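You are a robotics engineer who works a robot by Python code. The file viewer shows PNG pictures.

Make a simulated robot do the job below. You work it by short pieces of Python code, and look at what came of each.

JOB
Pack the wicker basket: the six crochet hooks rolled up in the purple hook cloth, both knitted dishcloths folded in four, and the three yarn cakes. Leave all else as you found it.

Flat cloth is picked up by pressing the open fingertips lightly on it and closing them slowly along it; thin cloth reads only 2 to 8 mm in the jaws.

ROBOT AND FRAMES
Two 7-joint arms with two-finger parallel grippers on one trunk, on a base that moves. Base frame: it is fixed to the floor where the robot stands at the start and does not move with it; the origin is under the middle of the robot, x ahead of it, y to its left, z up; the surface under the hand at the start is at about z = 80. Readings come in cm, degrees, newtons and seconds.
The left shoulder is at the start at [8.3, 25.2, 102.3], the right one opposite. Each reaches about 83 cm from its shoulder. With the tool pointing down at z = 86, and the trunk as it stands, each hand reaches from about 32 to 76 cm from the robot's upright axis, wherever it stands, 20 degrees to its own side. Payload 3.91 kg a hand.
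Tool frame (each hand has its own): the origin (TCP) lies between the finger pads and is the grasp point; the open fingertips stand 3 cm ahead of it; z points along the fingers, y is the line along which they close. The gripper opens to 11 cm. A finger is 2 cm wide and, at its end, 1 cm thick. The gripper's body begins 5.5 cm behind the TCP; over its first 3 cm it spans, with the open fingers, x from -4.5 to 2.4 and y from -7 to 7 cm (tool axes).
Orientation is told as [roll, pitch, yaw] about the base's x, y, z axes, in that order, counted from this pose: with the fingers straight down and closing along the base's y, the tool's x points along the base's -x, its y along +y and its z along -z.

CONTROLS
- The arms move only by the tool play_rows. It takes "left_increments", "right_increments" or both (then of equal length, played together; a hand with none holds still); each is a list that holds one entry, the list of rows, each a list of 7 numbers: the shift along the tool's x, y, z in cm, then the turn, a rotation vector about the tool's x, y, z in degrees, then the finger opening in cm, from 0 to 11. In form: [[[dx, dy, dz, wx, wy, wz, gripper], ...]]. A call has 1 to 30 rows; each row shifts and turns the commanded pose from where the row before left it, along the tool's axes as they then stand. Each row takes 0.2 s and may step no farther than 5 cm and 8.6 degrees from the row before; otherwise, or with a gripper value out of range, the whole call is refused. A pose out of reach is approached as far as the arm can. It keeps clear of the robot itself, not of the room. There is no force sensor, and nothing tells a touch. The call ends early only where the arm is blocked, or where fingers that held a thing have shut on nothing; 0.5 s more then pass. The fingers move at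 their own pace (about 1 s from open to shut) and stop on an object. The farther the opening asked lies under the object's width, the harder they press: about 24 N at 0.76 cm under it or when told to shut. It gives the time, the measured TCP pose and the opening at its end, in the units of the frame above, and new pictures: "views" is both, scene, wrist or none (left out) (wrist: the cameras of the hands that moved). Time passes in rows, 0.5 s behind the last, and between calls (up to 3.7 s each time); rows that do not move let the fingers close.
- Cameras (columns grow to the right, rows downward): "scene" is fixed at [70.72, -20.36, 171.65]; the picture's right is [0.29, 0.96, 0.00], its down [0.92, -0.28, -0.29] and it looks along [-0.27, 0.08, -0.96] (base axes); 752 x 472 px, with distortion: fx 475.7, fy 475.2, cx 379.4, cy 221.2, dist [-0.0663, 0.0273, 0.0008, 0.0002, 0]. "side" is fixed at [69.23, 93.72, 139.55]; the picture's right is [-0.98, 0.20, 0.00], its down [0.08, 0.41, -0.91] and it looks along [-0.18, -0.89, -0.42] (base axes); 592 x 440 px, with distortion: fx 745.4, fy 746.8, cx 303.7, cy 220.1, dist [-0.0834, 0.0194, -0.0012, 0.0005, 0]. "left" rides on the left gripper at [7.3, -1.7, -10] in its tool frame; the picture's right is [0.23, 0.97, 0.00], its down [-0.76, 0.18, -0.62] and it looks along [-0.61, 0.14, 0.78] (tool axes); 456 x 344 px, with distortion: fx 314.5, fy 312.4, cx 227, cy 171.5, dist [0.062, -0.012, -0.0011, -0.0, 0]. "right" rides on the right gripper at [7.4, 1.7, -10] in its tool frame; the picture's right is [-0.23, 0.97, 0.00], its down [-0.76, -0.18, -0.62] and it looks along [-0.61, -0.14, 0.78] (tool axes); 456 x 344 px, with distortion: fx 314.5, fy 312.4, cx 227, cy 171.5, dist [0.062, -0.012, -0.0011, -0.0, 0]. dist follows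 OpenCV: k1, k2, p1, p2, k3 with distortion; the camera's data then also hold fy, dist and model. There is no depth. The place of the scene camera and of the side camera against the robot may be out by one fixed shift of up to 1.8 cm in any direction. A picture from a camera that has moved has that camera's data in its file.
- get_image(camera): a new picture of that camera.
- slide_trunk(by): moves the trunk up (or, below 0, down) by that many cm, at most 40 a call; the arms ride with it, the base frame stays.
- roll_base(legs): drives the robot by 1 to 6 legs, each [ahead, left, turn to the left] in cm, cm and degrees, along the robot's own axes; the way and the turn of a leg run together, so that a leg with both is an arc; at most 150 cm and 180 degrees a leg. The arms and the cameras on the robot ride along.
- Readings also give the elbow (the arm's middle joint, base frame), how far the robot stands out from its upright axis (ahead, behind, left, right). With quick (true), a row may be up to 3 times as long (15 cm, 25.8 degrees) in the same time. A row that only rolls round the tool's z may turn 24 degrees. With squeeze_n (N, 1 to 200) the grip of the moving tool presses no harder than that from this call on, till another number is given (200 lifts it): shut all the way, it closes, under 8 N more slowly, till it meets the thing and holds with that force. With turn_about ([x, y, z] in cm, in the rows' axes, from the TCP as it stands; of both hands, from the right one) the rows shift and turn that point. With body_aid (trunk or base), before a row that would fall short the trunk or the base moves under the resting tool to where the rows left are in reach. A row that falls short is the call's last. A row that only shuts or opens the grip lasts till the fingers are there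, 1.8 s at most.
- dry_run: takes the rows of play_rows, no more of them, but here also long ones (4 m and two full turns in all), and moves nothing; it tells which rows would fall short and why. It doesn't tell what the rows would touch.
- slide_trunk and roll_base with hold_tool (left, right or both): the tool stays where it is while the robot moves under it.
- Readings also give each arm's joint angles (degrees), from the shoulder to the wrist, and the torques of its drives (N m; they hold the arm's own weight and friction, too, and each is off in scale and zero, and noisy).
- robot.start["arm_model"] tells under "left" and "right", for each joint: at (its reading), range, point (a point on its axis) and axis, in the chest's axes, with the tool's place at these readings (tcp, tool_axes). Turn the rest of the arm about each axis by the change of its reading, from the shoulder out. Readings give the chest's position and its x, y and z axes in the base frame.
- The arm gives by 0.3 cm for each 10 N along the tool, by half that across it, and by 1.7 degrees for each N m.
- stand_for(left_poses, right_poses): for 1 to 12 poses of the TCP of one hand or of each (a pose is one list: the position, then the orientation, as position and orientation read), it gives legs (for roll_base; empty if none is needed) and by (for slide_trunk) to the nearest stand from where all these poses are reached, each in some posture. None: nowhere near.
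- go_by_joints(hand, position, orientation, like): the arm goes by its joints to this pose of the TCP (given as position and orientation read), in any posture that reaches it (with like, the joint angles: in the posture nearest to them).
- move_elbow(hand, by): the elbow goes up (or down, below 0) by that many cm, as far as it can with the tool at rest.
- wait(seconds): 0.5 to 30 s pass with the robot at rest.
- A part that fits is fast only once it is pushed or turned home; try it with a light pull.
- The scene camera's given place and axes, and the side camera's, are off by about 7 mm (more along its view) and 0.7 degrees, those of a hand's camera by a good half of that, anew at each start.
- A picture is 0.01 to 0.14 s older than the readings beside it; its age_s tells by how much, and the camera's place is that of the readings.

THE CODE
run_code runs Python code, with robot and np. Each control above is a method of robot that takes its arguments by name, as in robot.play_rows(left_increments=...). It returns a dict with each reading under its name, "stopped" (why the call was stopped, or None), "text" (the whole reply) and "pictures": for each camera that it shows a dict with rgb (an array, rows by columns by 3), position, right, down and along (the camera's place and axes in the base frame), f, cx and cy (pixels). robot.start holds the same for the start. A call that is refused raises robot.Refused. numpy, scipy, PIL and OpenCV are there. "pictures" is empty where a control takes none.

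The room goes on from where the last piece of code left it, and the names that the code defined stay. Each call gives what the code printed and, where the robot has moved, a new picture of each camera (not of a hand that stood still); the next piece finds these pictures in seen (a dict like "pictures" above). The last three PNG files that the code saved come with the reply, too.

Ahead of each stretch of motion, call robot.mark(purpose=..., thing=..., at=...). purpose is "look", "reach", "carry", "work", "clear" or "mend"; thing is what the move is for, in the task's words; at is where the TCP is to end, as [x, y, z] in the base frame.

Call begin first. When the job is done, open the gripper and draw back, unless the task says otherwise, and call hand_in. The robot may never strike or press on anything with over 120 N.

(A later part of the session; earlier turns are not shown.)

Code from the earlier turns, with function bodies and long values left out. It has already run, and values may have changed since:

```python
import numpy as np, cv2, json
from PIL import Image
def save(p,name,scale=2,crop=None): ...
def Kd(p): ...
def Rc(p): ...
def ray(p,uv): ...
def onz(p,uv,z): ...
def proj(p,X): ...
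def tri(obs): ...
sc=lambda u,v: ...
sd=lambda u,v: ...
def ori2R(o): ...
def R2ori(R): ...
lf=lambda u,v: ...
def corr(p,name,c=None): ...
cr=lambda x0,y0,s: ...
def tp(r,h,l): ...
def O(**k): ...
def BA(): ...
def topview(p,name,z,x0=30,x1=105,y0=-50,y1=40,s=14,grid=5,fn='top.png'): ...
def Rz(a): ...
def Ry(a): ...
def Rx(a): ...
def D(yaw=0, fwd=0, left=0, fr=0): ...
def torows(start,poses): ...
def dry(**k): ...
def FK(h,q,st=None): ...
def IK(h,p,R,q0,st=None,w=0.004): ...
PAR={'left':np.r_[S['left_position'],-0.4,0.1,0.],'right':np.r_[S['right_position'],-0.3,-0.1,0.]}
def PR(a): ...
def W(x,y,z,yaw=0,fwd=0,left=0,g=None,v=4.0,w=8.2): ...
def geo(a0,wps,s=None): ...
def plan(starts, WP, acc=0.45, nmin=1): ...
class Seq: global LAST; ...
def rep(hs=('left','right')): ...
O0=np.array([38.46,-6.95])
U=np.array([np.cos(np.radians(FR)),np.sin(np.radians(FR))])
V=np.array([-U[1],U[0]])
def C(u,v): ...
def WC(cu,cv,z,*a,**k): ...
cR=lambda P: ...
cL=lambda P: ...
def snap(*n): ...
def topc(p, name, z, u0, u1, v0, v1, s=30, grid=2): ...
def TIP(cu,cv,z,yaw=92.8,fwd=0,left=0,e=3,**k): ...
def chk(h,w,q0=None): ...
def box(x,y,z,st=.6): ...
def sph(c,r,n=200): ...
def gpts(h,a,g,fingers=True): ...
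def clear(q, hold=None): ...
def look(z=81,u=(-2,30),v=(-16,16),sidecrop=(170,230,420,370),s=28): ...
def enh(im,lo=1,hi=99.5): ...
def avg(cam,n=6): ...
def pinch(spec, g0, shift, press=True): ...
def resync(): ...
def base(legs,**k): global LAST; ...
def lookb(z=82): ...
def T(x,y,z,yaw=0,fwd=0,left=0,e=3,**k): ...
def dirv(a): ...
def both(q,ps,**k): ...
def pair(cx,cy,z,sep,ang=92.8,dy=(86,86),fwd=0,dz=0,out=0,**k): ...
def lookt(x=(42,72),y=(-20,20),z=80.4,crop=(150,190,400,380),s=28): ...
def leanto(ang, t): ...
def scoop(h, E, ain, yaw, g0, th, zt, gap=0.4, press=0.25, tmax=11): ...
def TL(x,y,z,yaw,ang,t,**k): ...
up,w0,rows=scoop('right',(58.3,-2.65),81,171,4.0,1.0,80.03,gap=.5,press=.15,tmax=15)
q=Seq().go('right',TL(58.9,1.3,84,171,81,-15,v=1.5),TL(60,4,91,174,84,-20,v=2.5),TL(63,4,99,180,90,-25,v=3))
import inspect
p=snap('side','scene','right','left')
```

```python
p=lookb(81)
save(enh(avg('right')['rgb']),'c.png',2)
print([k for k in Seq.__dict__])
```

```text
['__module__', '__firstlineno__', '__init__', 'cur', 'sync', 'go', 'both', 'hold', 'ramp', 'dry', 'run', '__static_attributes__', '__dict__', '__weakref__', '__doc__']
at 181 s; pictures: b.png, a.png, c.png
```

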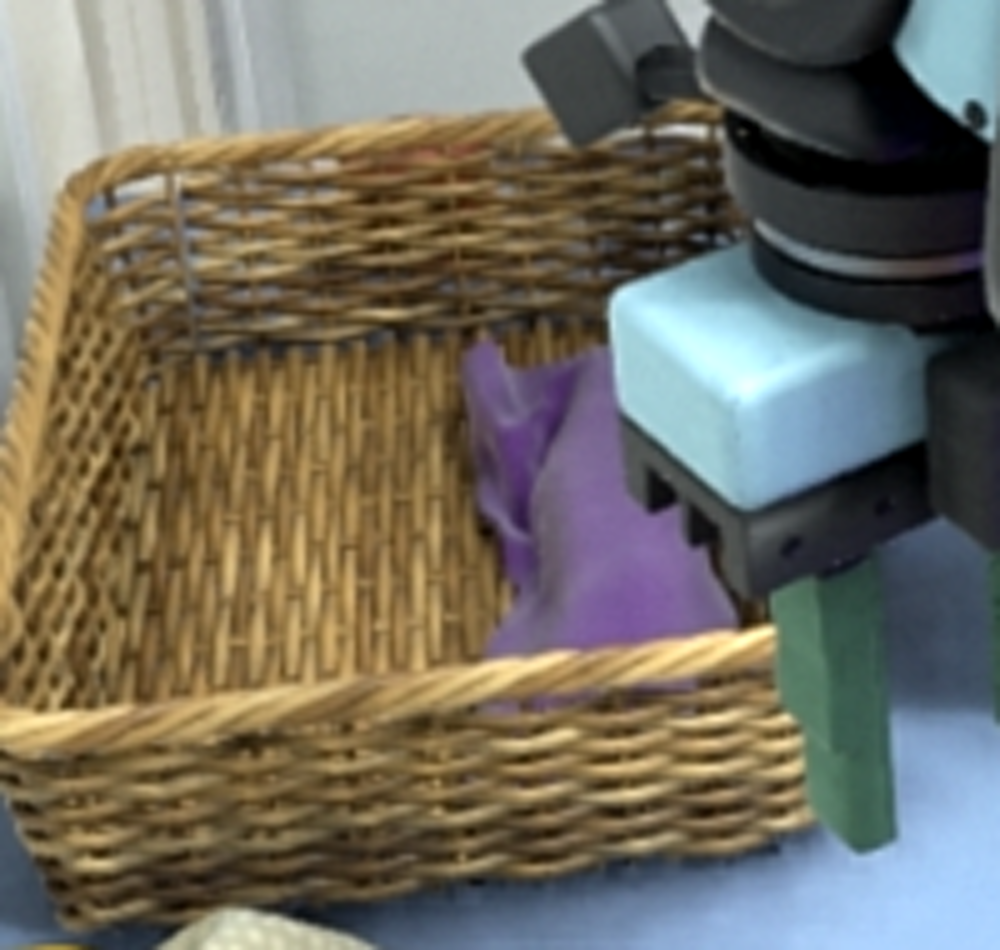

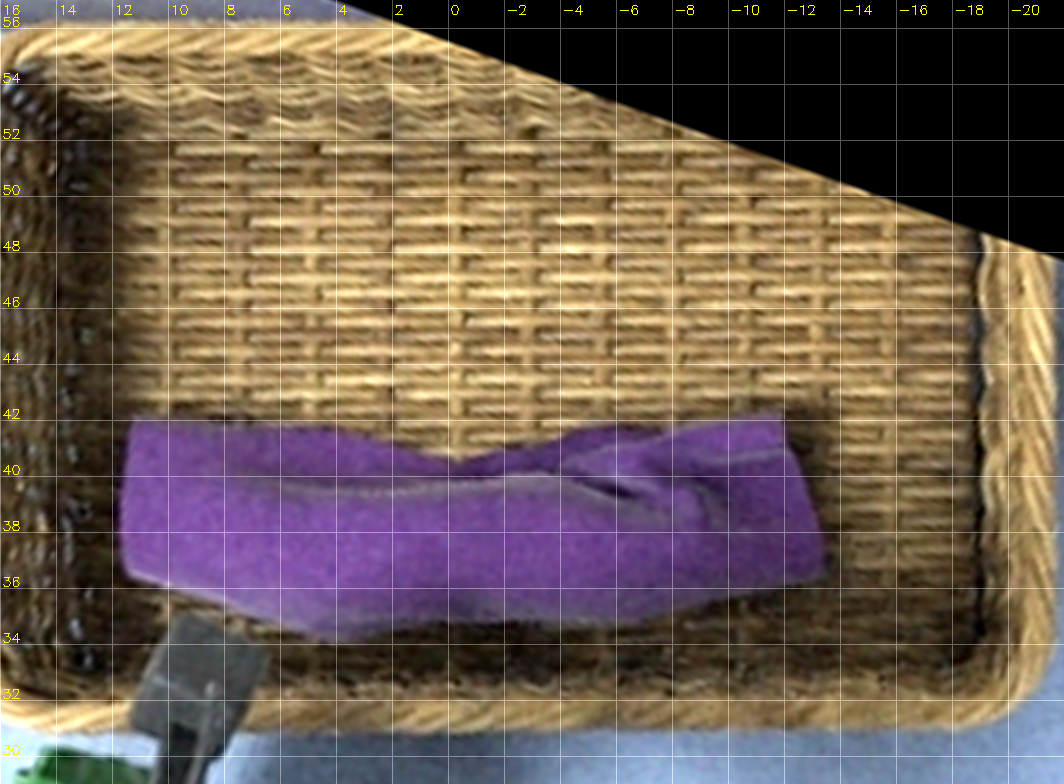

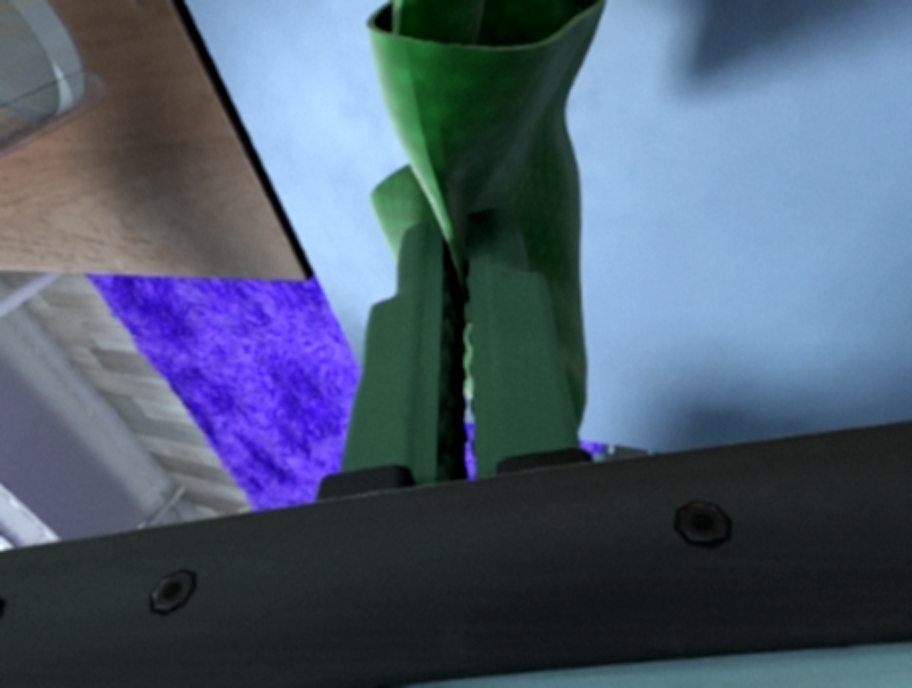

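```python
robot.mark(purpose='carry',thing='green dishcloth',at=[*C(46.5,-1.5).round(1).tolist(),85.0])
q=Seq().go('right',T(65,4,101.6,181,-4,-25,v=2.5))
assert q.dry()
q.run()
r=base([[5.5,0,0]])
print(r['text'])
for u,v,z,f,l in [(46.3,9.5,101.6,-10,-25),(46.3,9.5,101.6,-5,-25),(46.3,9.5,101.6,-14,-20),(46.3,9.5,94,-5,-25),(46.3,9.5,94,0,-25)]:
    q=Seq().go('right',TIP(u,v,z,182.8,f,l));print((u,v,z,f,l));q.dry()
```

```text
dry 3 every row is in reach
t=181.6 right cmd [ 64.87   2.72 104.31 181.    -4.   -25.  ] err [-0.09  0.01 -0.01] [-0.   -0.06  0.03] open 0.37 q [ 136   18  -72   90  105  -86 -104] tq [18.05, 0.02, 7.9, -0.71, -0.04, 0.45, -0.03]
stopped in leg 1: the robot was blocked (the scanner: something stands in the base's way); the commanded pose is now the measured one [18.94, 0.11, 0.1] [25.66, 0.04, 103.33]
t=185.2 left cmd [ 71.77  27.81  98.03 119.89   0.17   5.14] err [0. 0. 0.] [ 0. -0.  0.] open 3.64 q [141  51 -87  97 -74 100 -12] tq [14.83, -2.17, 6.57, -1.31, 0.1, -0.34, 0.28]
t=185.2 right cmd [ 69.16   2.76 104.25 180.93  -4.09 -24.99] err [0. 0. 0.] [-0. -0. -0.] open 0.37 q [ 136   18  -72   90  105  -86 -104] tq [18.03, 0.51, 7.91, -1.3, 0.01, 0.45, -0.1]
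time: 185.2
left_position: [71.77, 27.81, 98.03]
left_orientation: [2.5, 4.5, 120.0]
left_opening: 3.64
left_joint angles: [140.7, 51.0, -87.0, 96.7, -74.3, 100.2, -12.1]
left_joint torques: [14.83, -2.17, 6.57, -1.31, 0.1, -0.34, 0.28]
left_elbow: [49.5, 49.31, 108.79]
right_position: [69.16, 2.76, 104.25]
right_orientation: [-25.1, 3.3, -178.9]
right_opening: 0.37
right_joint angles: [136.1, 17.5, -71.7, 90.4, 105.0, -86.2, -104.3]
right_joint torques: [18.03, 0.51, 7.91, -1.3, 0.01, 0.45, -0.1]
right_elbow: [59.09, -32.3, 109.69]
trunk travel left (down, up): [-28.2, 23.2]
robot x, y, heading: [18.94, 0.11, 0.1]
stands out: [61.0, 32.0, 56.0, 40.0]
chest position: [25.66, 0.04, 103.33]
chest axes: [[0.8237, 0.0022, -0.5671], [-0.0027, 1.0, 0.0], [0.5671, 0.0015, 0.8237]]
stopped in leg 1: the robot was blocked (the scanner: something stands in the base's way); the commanded pose is now the measured one
(46.3, 9.5, 101.6, -10, -25)
dry 6 every row is in reach
(46.3, 9.5, 101.6, -5, -25)
dry 6 every row is in reach
(46.3, 9.5, 101.6, -14, -20)
dry 6 every row is in reach
(46.3, 9.5, 94, -5, -25)
dry 7 every row is in reach
(46.3, 9.5, 94, 0, -25)
dry 7 every row is in reach
at 185 s; pictures: scene, right, left, side
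```

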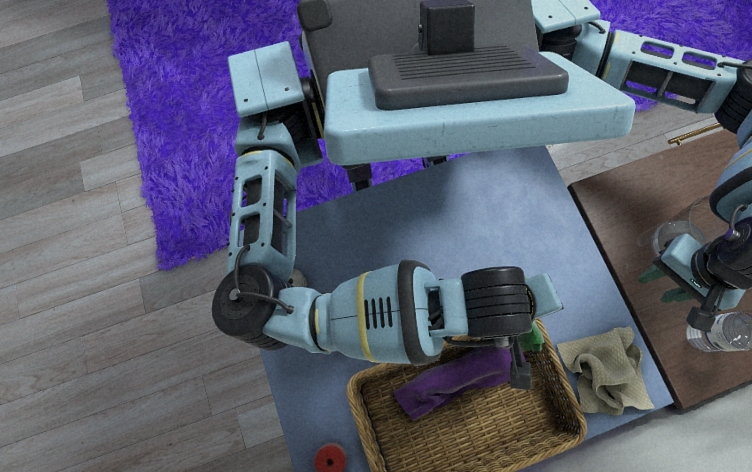

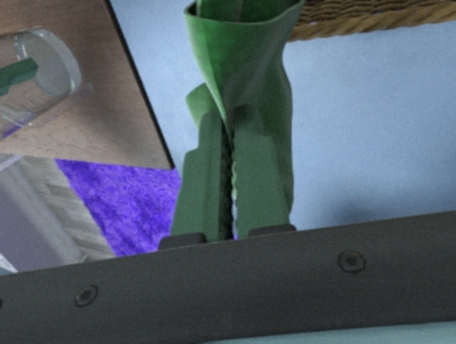

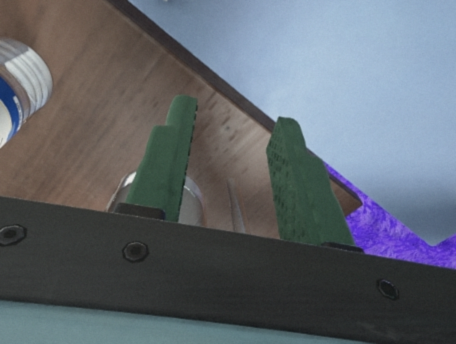

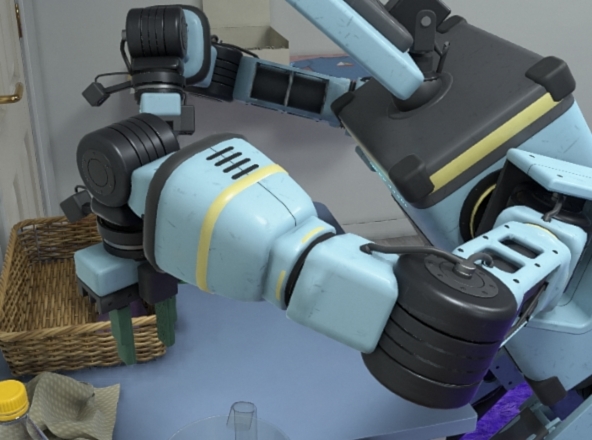

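```python
q=Seq().go('right',TIP(40,8.8,101.8,182,-3,-25,v=3),TIP(46.0,8.5,100.8,182.8,-1,-25,v=2.5))
assert q.dry() and min(clear(q))>1
q.run()
p=snap('side','scene','right')
save(enh(p['side']['rgb'][120:380,0:200]),'b.png',4);save(enh(p['right']['rgb']),'c.png',2)
Image.fromarray(enh(topc(p['scene'],'scene',90,29,57,-22,16,s=28))).save('a.png')
```

```text
dry 7 every row is in reach
hands apart min 14.8 at row 2; lowest left 94.8 right 100.3
t=187.0 right cmd [ 84.     2.52 103.52 182.8   -1.   -25.  ] err [-0.01  0.    0.04] [-0.08 -0.3   0.2 ] open 0.37 q [ 137   -2  -72   36  103  -94 -141] tq [21.22, 1.52, 4.49, 0.97, 0.21, 0.38, -0.12]
at 187 s; pictures: scene, right, side, b.png, c.png, a.png
```

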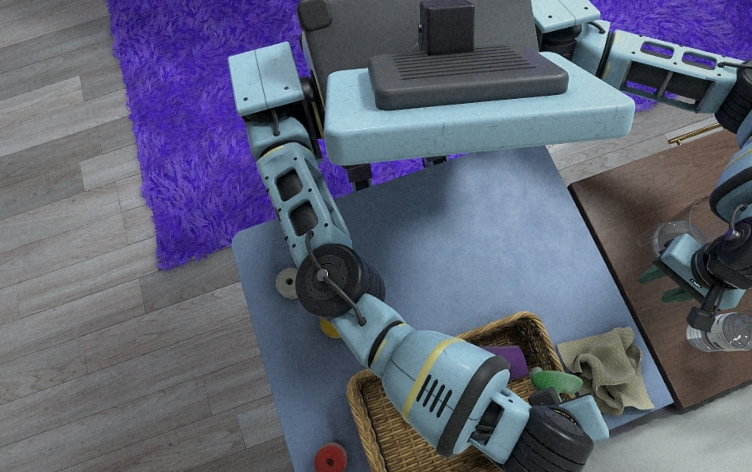

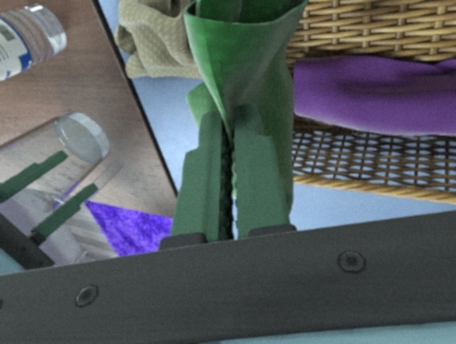

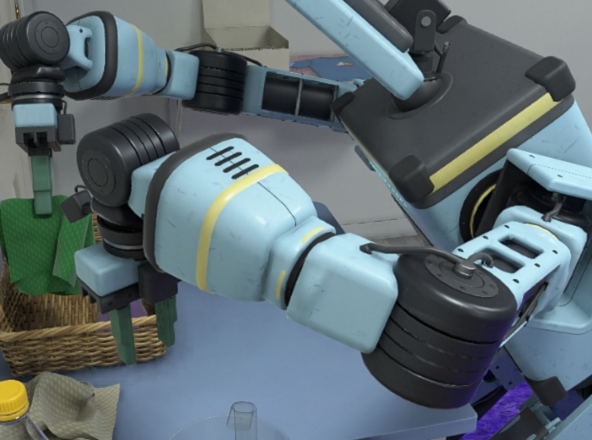

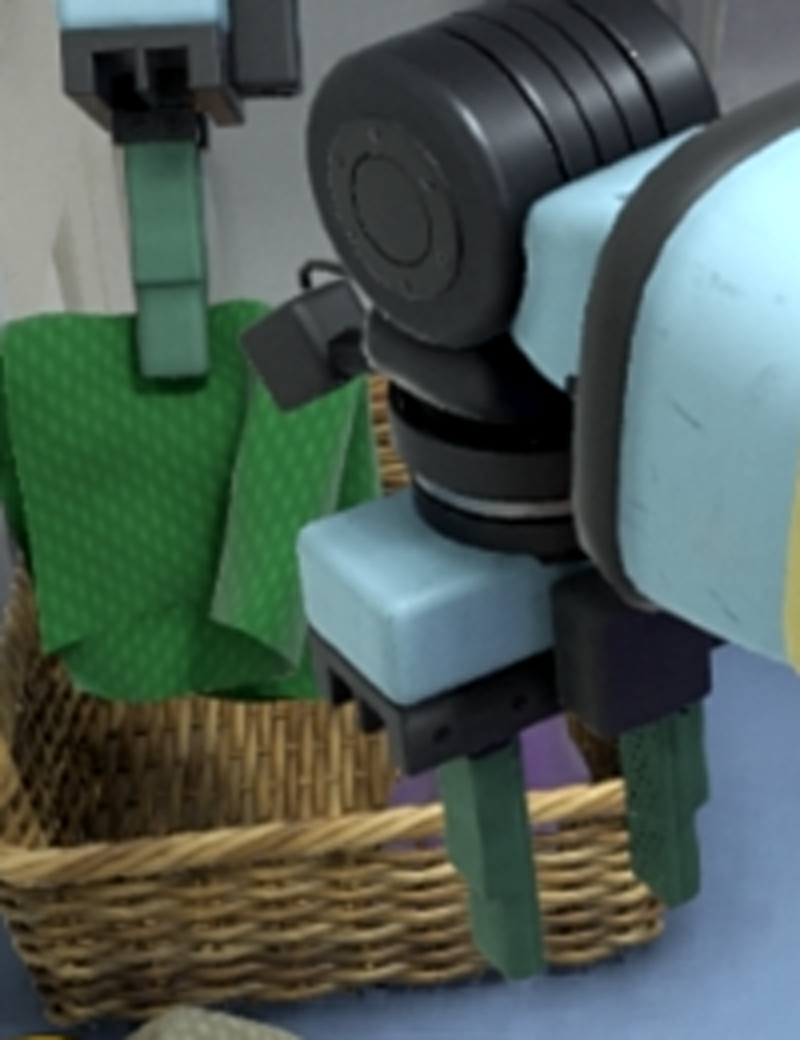

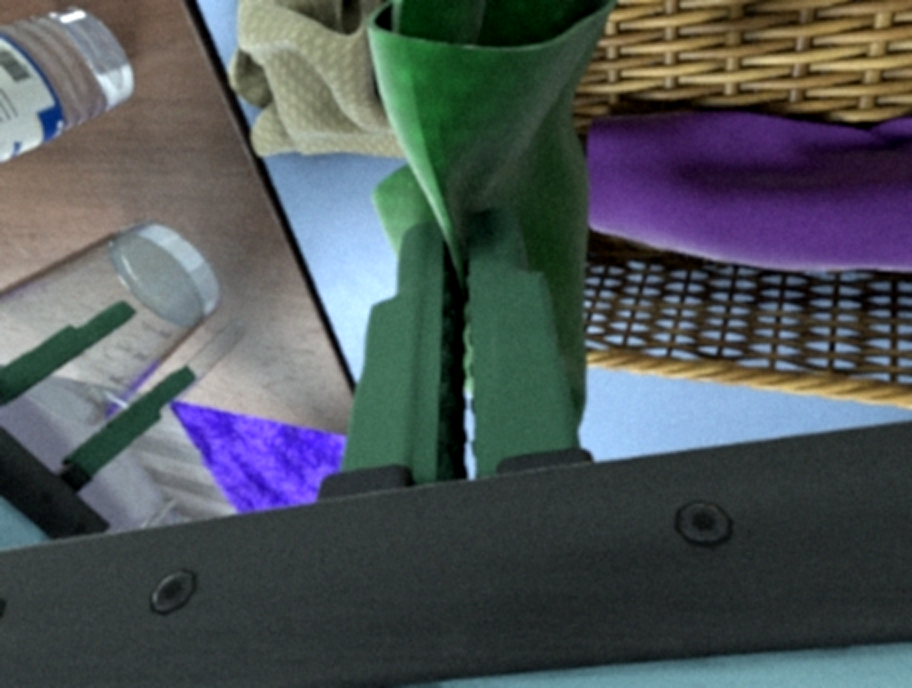

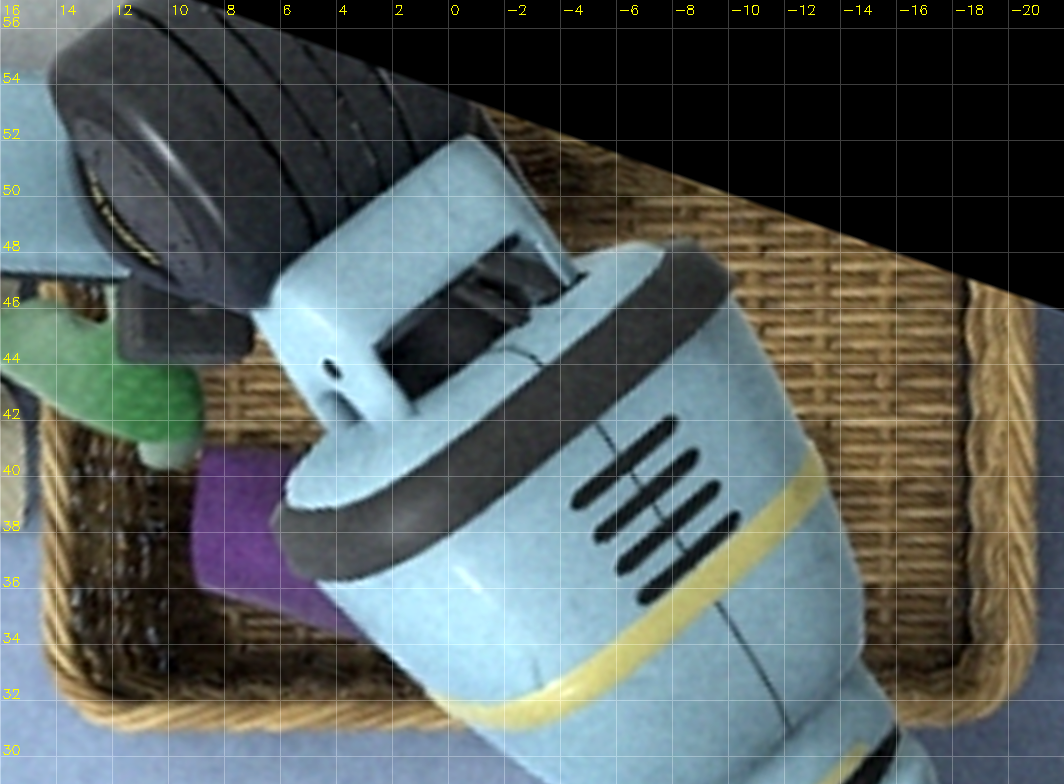

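```python
ps={k:avg(k) for k in ['side','scene','right']}
save(enh(ps['scene']['rgb'][330:430,490:630]),'a.png',8)
save(enh(ps['side']['rgb'][180:320,0:120]),'b.png',8)
S=corr(ps['side'],'side');Sc=corr(ps['scene'],'scene')
def uv(X): return np.r_[(X[:2]-O0)@U,(X[:2]-O0)@V,X[2]].round(1)
tip=PAR['right'][:3]+PR(PAR['right'])[:,2]*3
print(uv(tip),proj(S,tip),proj(Sc,tip))
X,e=tri([(S,(53.75,273.75)),(Sc,(582,382))]);print(uv(X),e)
def onv(p,px,v):
    o,d=ray(p,px);t=(v-(o[:2]-O0)@V)/(d[:2]@V);return uv(o+d*t)
for px in [(10.5,282),(20,293),(50,294),(78,294),(93,215),(94,240),(1,203),(0,240)]:
    print(px,onv(S,px,8),onv(S,px,11))
```

```text
[ 46.    8.5 100.8] [[ 43.52 215.41]] [[563.82 409.61]]
[44.7 14.7 95.5] [0.39, 0.39]
(10.5, 282) [51.5  8.  91.6] [51.  11.  93.1]
(20, 293) [50.6  8.  89.8] [50.1 11.  91.4]
(50, 294) [46.8  8.  89.1] [46.4 11.  90.8]
(78, 294) [43.2  8.  88.6] [42.9 11.  90.3]
(93, 215) [ 39.9   8.  100. ] [ 39.7  11.  101.3]
(94, 240) [40.2  8.  96.4] [40.  11.  97.8]
(1, 203) [ 51.    8.  102.8] [ 50.4  11.  104. ]
(0, 240) [51.9  8.  97.7] [51.3 11.  99.1]
at 188 s; pictures: a.png, b.png
```

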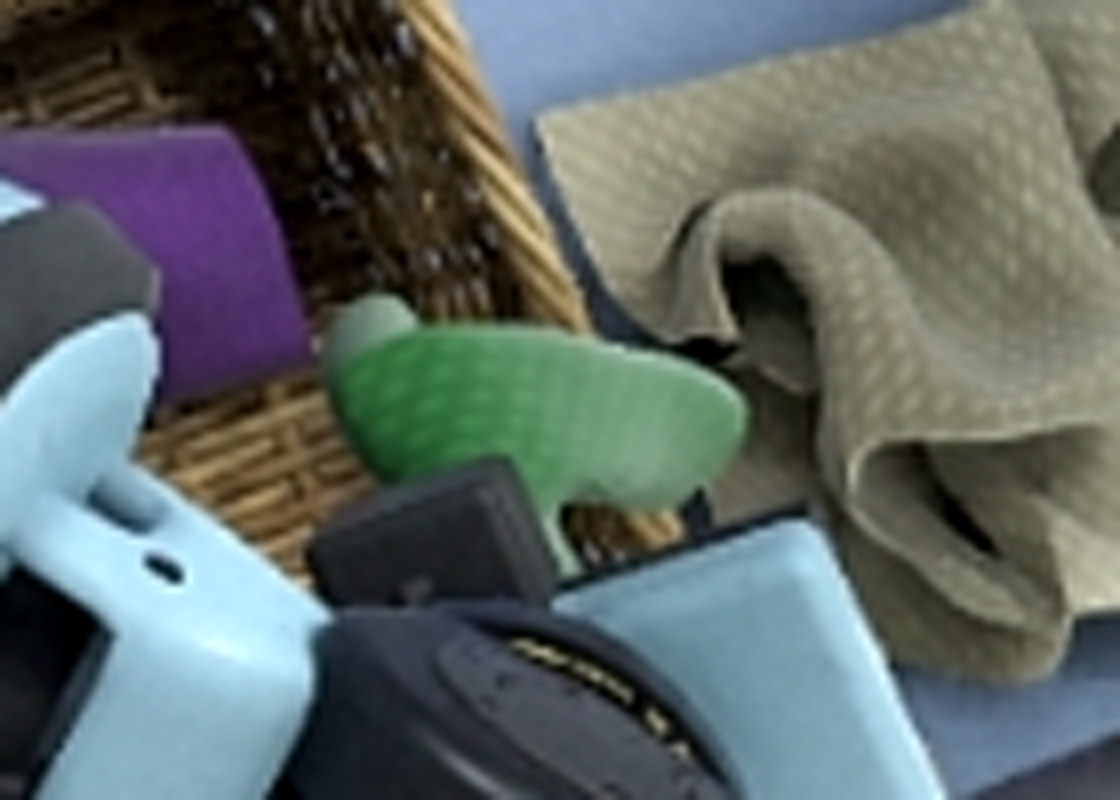

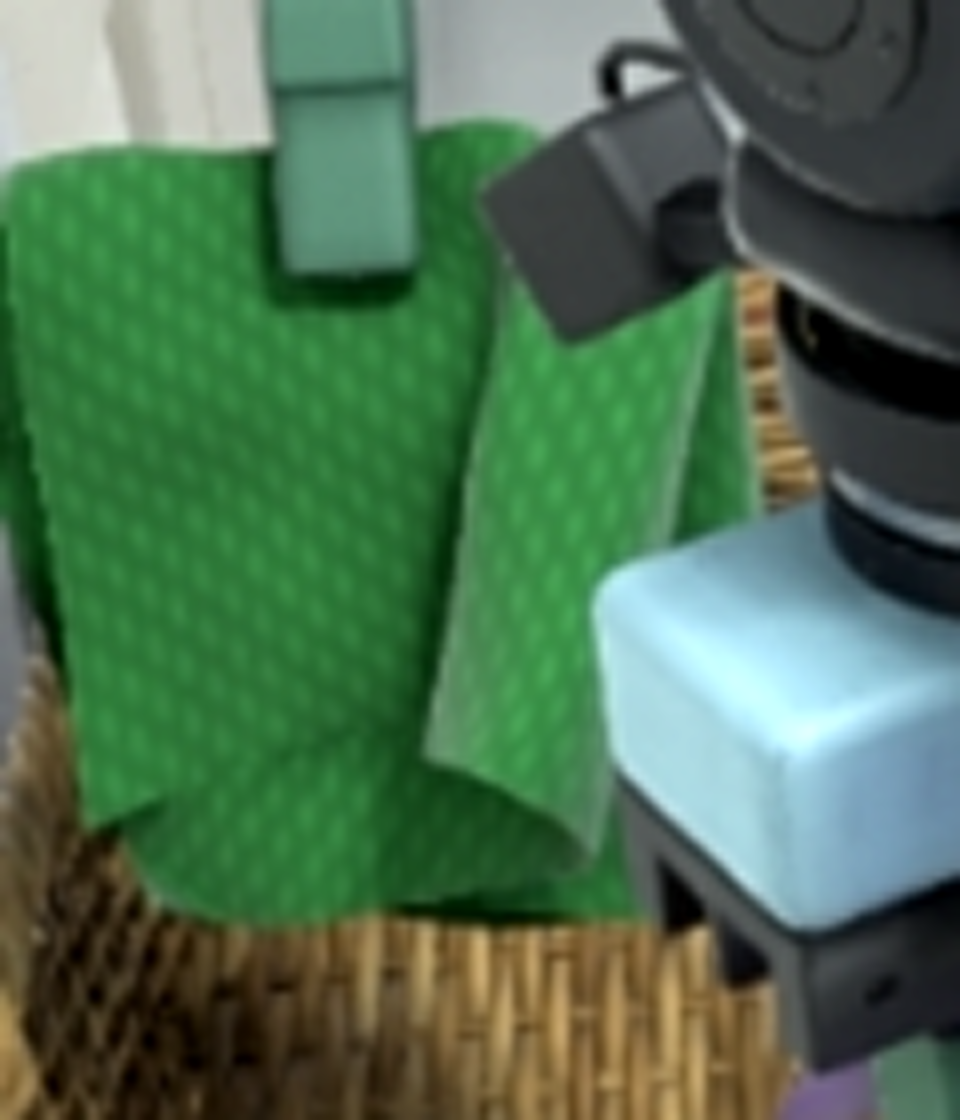

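```python
q=Seq().go('right',TIP(46.3,6.9,95,182.8,0,-25,v=2),TIP(46.5,6.2,91.4,182.8,0,-27,v=1.5),TIP(46.6,3.3,88.5,182.8,0,-31,v=1.5),TIP(46.7,0.4,85.5,182.8,0,-35,v=1.5),TIP(46.7,-.8,83.1,182.8,0,-36,v=1.2))
assert q.dry() and min(clear(q))>1
P=np.vstack([gpts('right',a,.4) for a,g in q.r['right']]);Pu=np.c_[(P[:,:2]-O0)@U,(P[:,:2]-O0)@V,P[:,2]];lo=Pu[Pu[:,2]<89.5];print(lo.min(0),lo.max(0))
q.run()
p=snap('side','scene','right')
save(enh(p['side']['rgb'][180:380,0:200]),'b.png',5);save(enh(p['right']['rgb']),'c.png',2)
Image.fromarray(enh(topc(p['scene'],'scene',82,29,57,-22,16,s=28))).save('a.png')
```

```text
dry 15 every row is in reach
hands apart min 15.5 at row 0; lowest left 94.8 right 82.4
[ 44.3  -13.29  82.39] [49.1   4.61 89.49]
t=191.5 right cmd [ 85.23  -7.23  85.53 182.8    0.   -36.  ] err [-0.02 -0.    0.05] [ 0.  -0.1 -0.1] open 0.37 q [ 114   20  -71   59  104  -78 -148] tq [21.5, -0.25, 6.61, 1.77, 0.46, 0.23, 0.04]
at 192 s; pictures: scene, right, side, b.png, c.png, a.png
```

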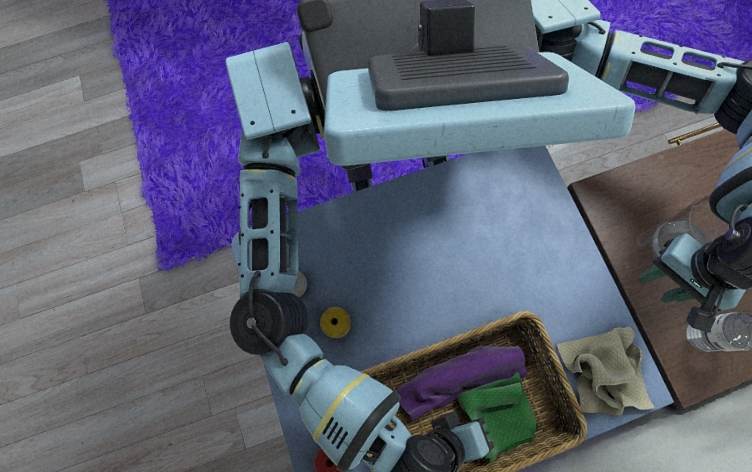

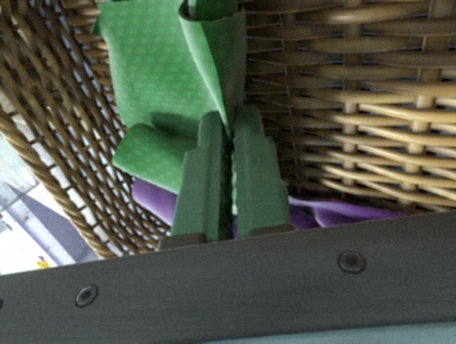

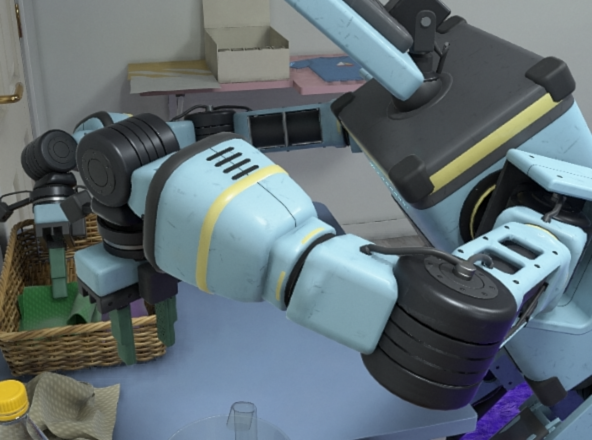

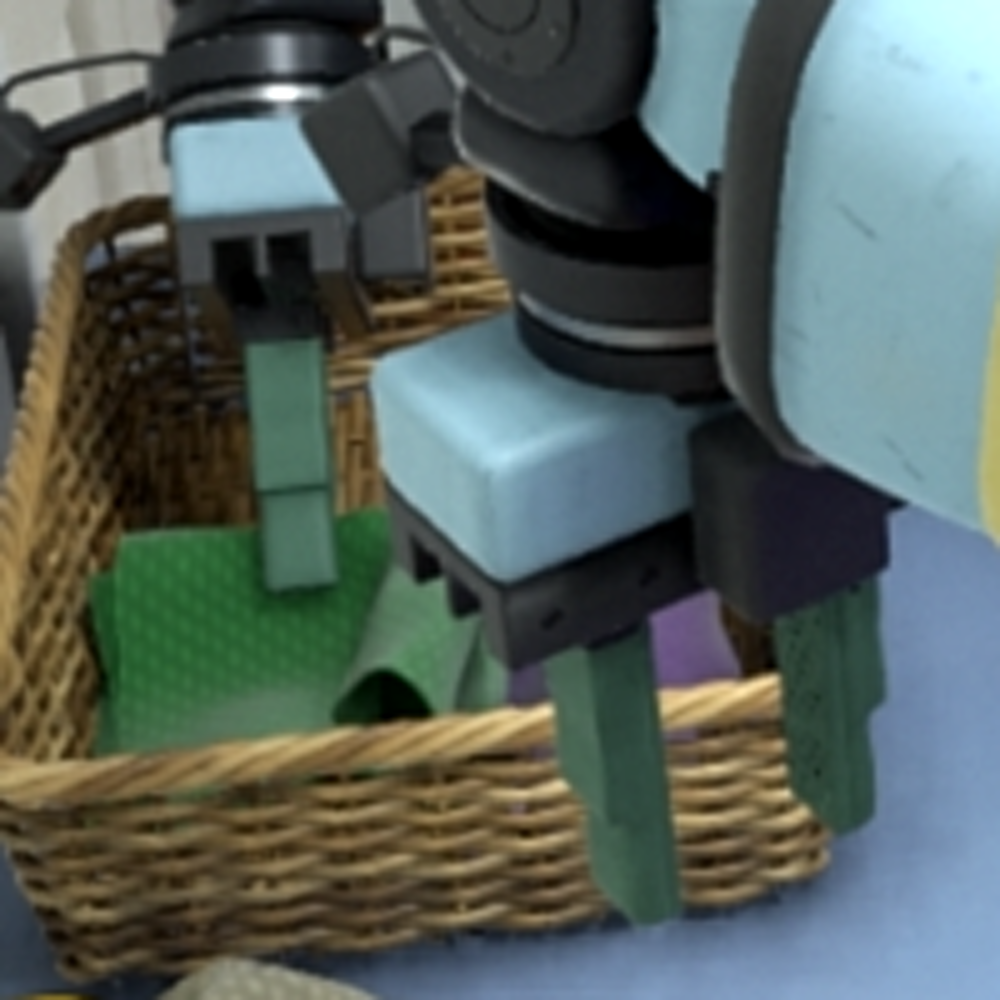

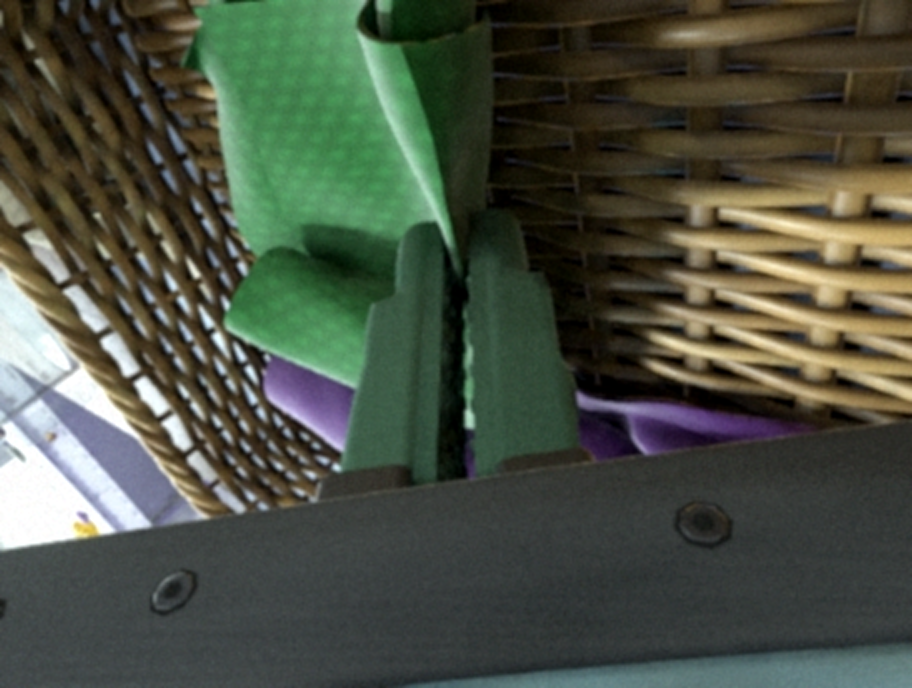

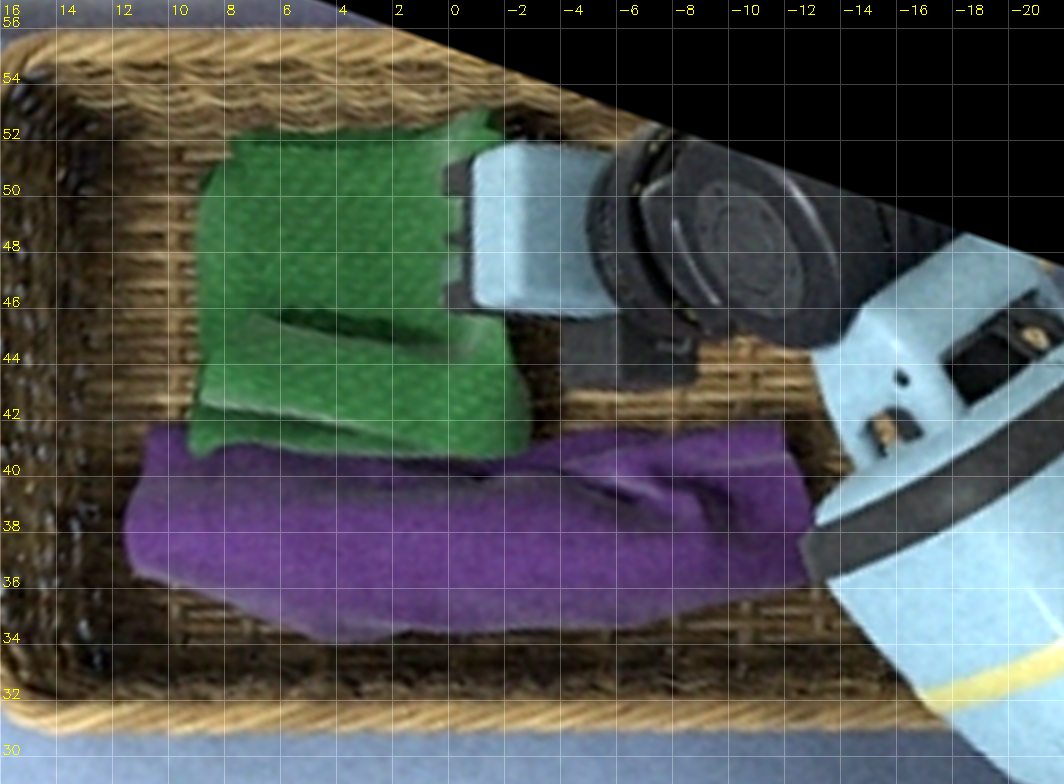

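```python
q=Seq().go('right',TIP(46.7,1.3,82.8,182.8,0,-36,v=.8))
q.run()
robot.mark(purpose='clear',thing='green dishcloth',at=[*C(46.7,-5.5).round(1).tolist(),92.0])
q=Seq().ramp('right',[1.2,2.0,2.4,2.4]).go('right',TIP(46.7,-1.4,85.2,182.8,0,-34,v=1.2),TIP(46.5,-4,89.5,182.8,0,-28,v=2))
assert q.dry()
q.run()
p=snap('side','scene','right')
save(enh(p['side']['rgb'][180:380,0:200]),'b.png',5);save(enh(p['right']['rgb']),'c.png',2)
Image.fromarray(enh(topc(p['scene'],'scene',82,29,57,-22,16,s=28))).save('a.png')
```

```text
t=193.2 right cmd [ 85.13  -5.13  85.23 182.8    0.   -36.  ] err [ 0.02 -0.01  0.02] [ 0.  -0.1 -0.1] open 0.37 q [ 115   18  -72   58  104  -76 -147] tq [20.95, -1.0, 6.77, 1.37, 0.47, 0.24, -0.13]
dry 11 every row is in reach
t=196.2 right cmd [ 85.17 -10.08  92.15 182.8    0.   -28.  ] err [-0.02  0.04  0.  ] [ 0.  -0.1 -0.1] open 2.4 q [ 123   21  -72   58  102  -88 -144] tq [21.59, -0.69, 7.1, 0.7, 0.35, 0.18, -0.15]
at 196 s; pictures: scene, right, side, b.png, c.png, a.png
```

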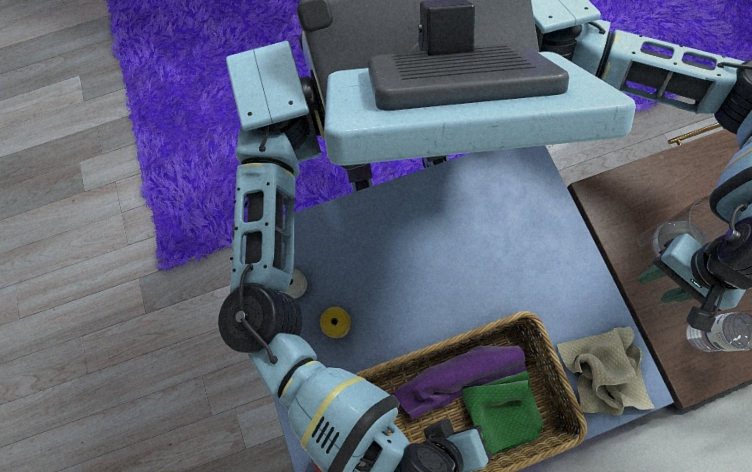

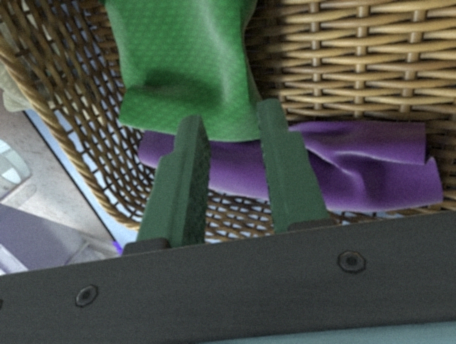

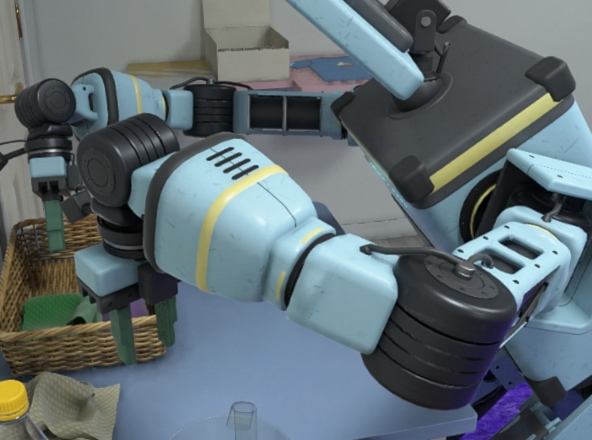

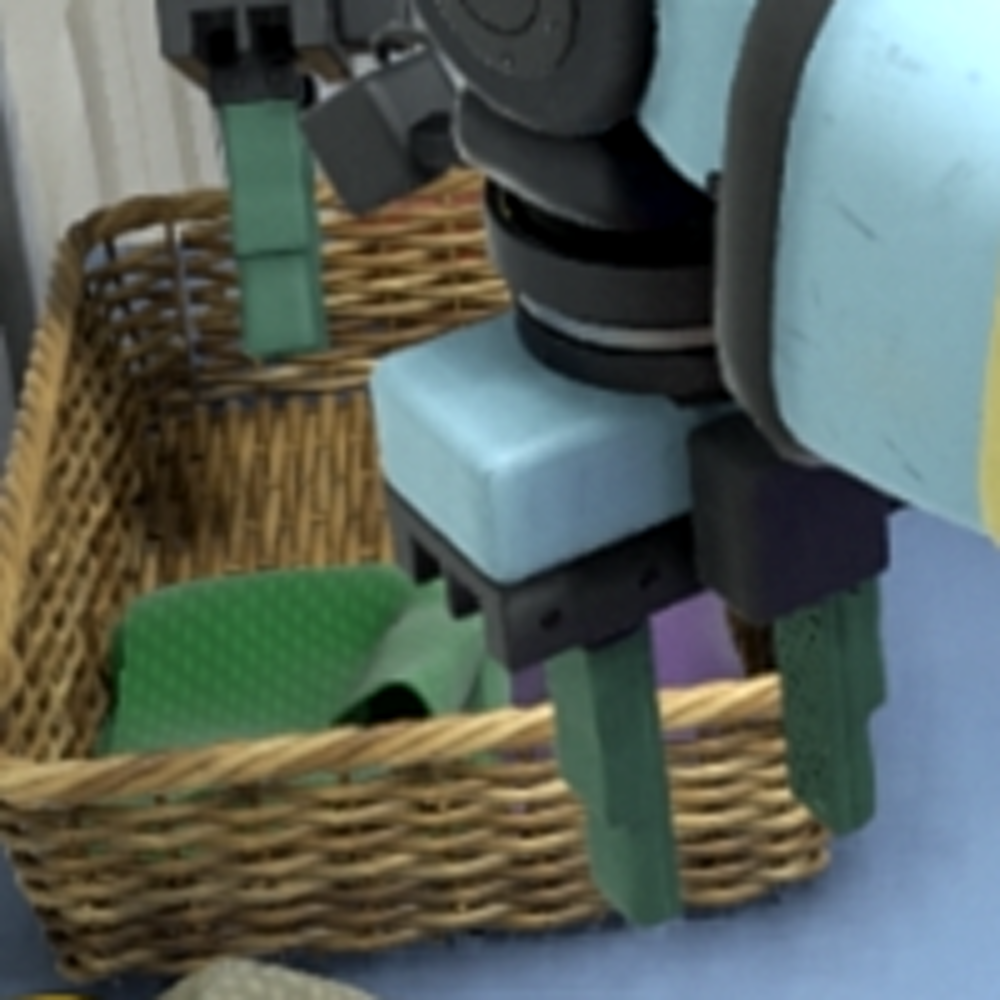

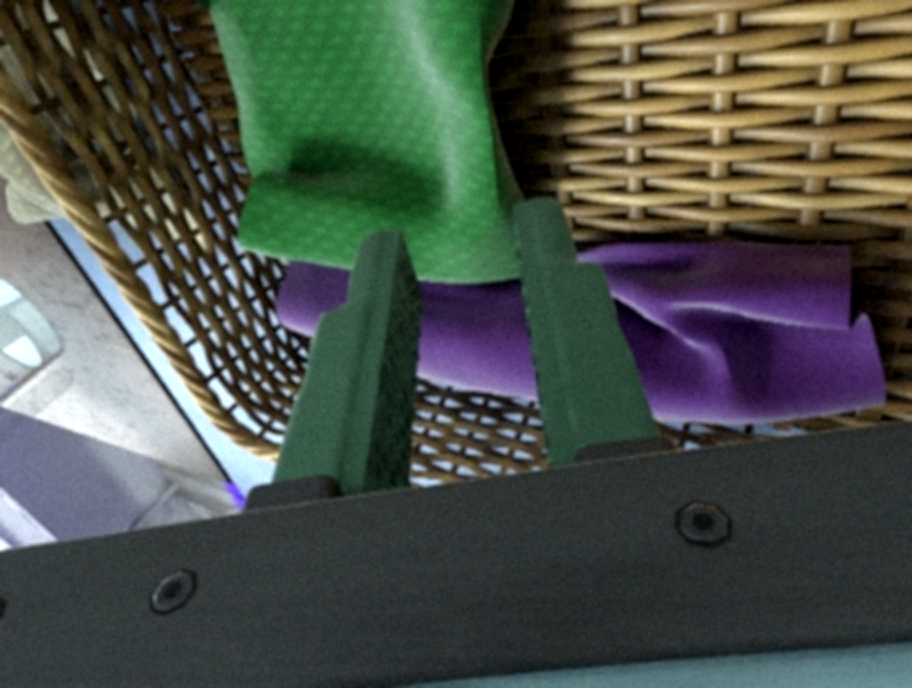

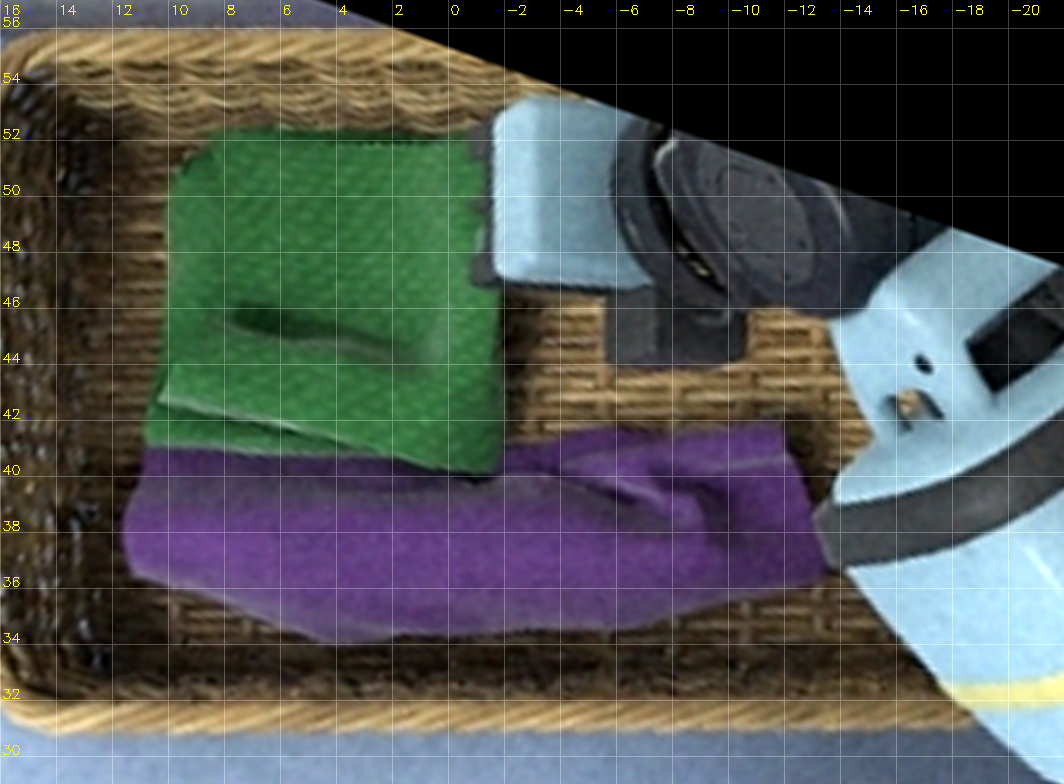

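```python
ps={k:avg(k) for k in ['side','scene','right']}
save(enh(ps['scene']['rgb'][350:470,440:570]),'a.png',8)
save(enh(ps['side']['rgb'][270:350,10:130]),'b.png',9)
S=corr(ps['side'],'side');Sc=corr(ps['scene'],'scene');Rr=corr(ps['right'],'right')
for px in [(76,316),(68,323),(86,322),(94,320),(70,293),(30,299)]:
    print(px,onv(S,px,10),onv(S,px,0))
X,e=tri([(Rr,(120,123)),(Sc,proj(Sc,np.r_[C(42.6,10.3),82])[0])]);print(uv(X),e)
X,e=tri([(Rr,(126,88)),(S,(76,316))]);print(uv(X),e)
```

```text
(76, 316) [43.7 10.  86.4] [44.6 -0.  80.5]
(68, 323) [44.8 10.  85.5] [45.9 -0.  79.5]
(86, 322) [42.5 10.  85.3] [43.3 -0.  79.3]
(94, 320) [41.4 10.  85.5] [42.1 -0.  79.5]
(70, 293) [44. 10. 90.] [45.   0.  84.5]
(30, 299) [49.2 10.  89.8] [50.7 -0.  84.3]
[42.5  9.7 85. ] [0.37, 0.37]
[44.8  7.8 84.8] [0.96, 0.96]
at 196 s; pictures: a.png, b.png
```

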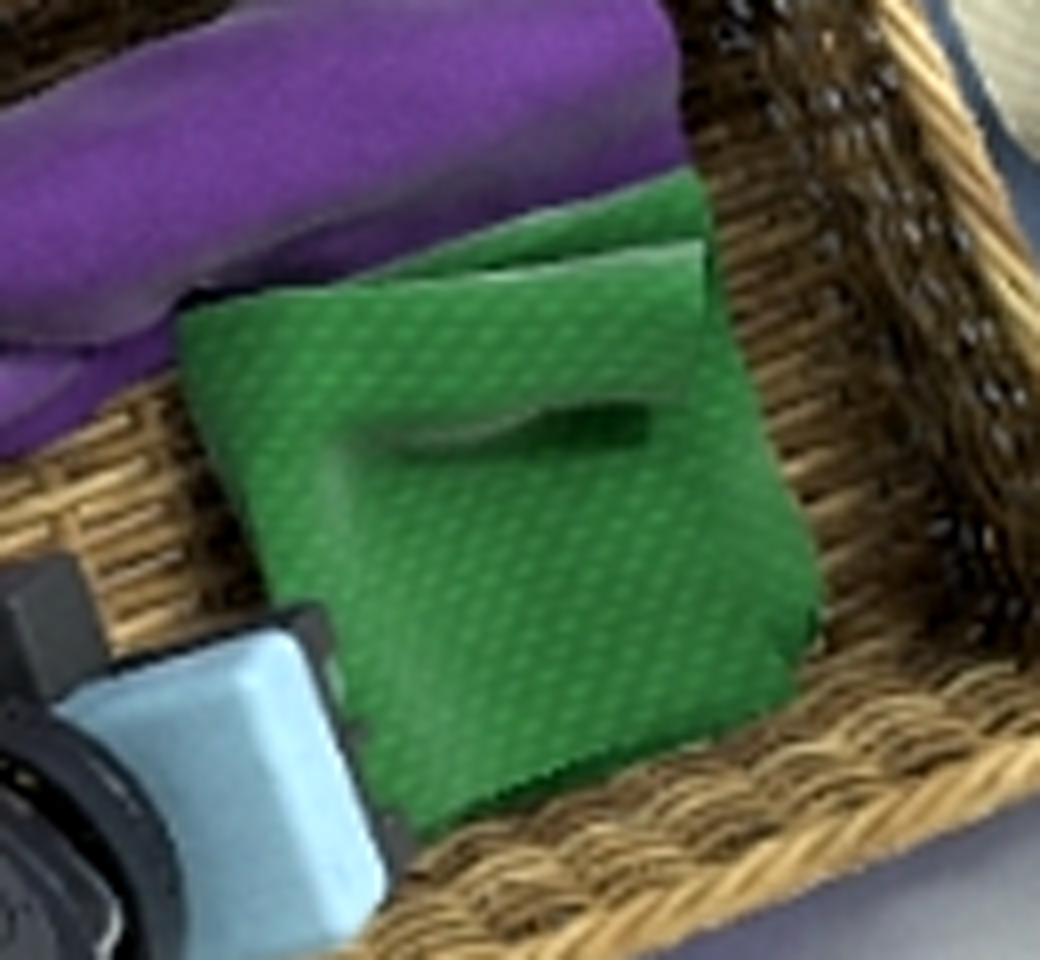

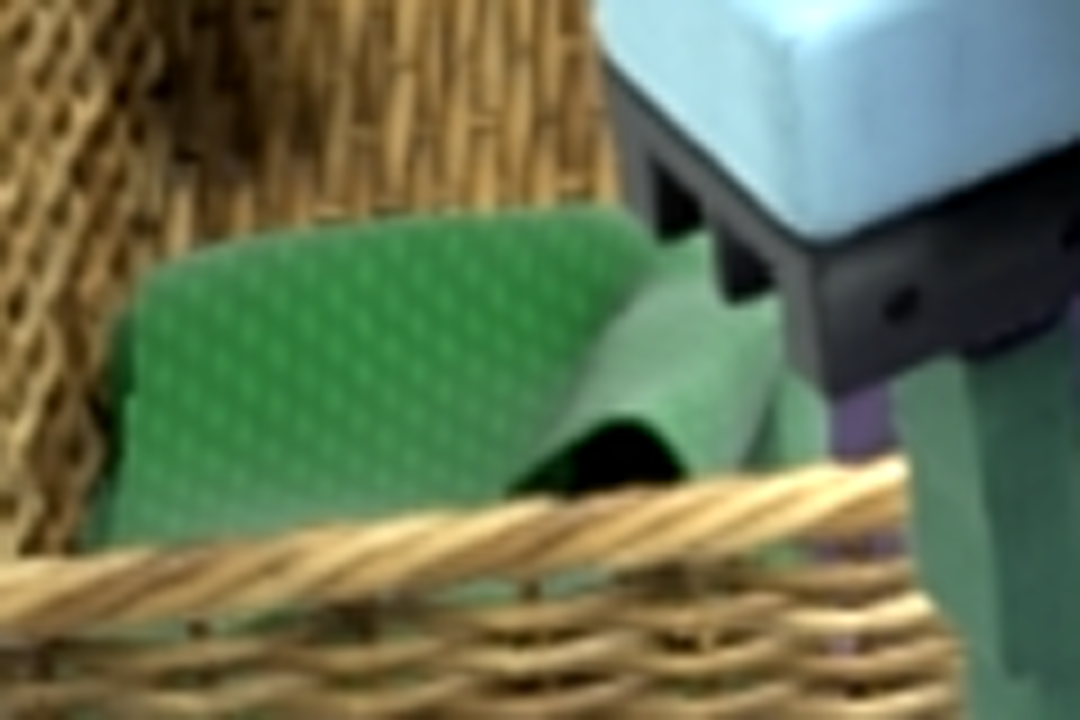

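```python
robot.mark(purpose='work',thing='green dishcloth',at=[*C(43.8,4.2).round(1).tolist(),85.6])
q=Seq().go('right',TIP(44.8,2,89.8,182.8,-2,-8,g=6,v=2.5),TIP(44.2,4.2,87.5,182.8,-2,-2,g=6,v=2),TIP(43.7,4.2,82.7,182.8,-2,-2,v=1.2)).hold('right',1).go('right',TIP(43.5,4.2,88.5,182.8,-2,-4,v=2),TIP(42,3.5,92,182.8,-2,-20,v=2.5))
assert q.dry() and min(clear(q))>1
P=np.vstack([gpts('right',a,g) for a,g in q.r['right']]);Pu=np.c_[(P[:,:2]-O0)@U,(P[:,:2]-O0)@V,P[:,2]];lo=Pu[Pu[:,2]<89.5];print(lo.min(0),lo.max(0))
q.run()
p=snap('side','scene','right')
save(enh(p['side']['rgb'][180:380,0:200]),'b.png',5);save(enh(p['right']['rgb']),'c.png',2)
Image.fromarray(enh(topc(p['scene'],'scene',82,29,57,-22,16,s=28))).save('a.png')
```

```text
dry 18 every row is in reach
hands apart min 17.0 at row 5; lowest left 94.8 right 82.5
[42.46 -7.48 82.53] [47.28  8.63 89.5 ]
t=200.4 right cmd [ 80.19  -2.43  94.82 182.8   -2.   -20.  ] err [0.05 0.01 0.11] [-0.   0.1  0.1] open 6.0 q [ 128   16  -76   69   99  -88 -128] tq [20.12, -0.44, 7.38, 0.1, 0.24, 0.19, -0.13]
at 200 s; pictures: scene, right, side, b.png, c.png, a.png
```

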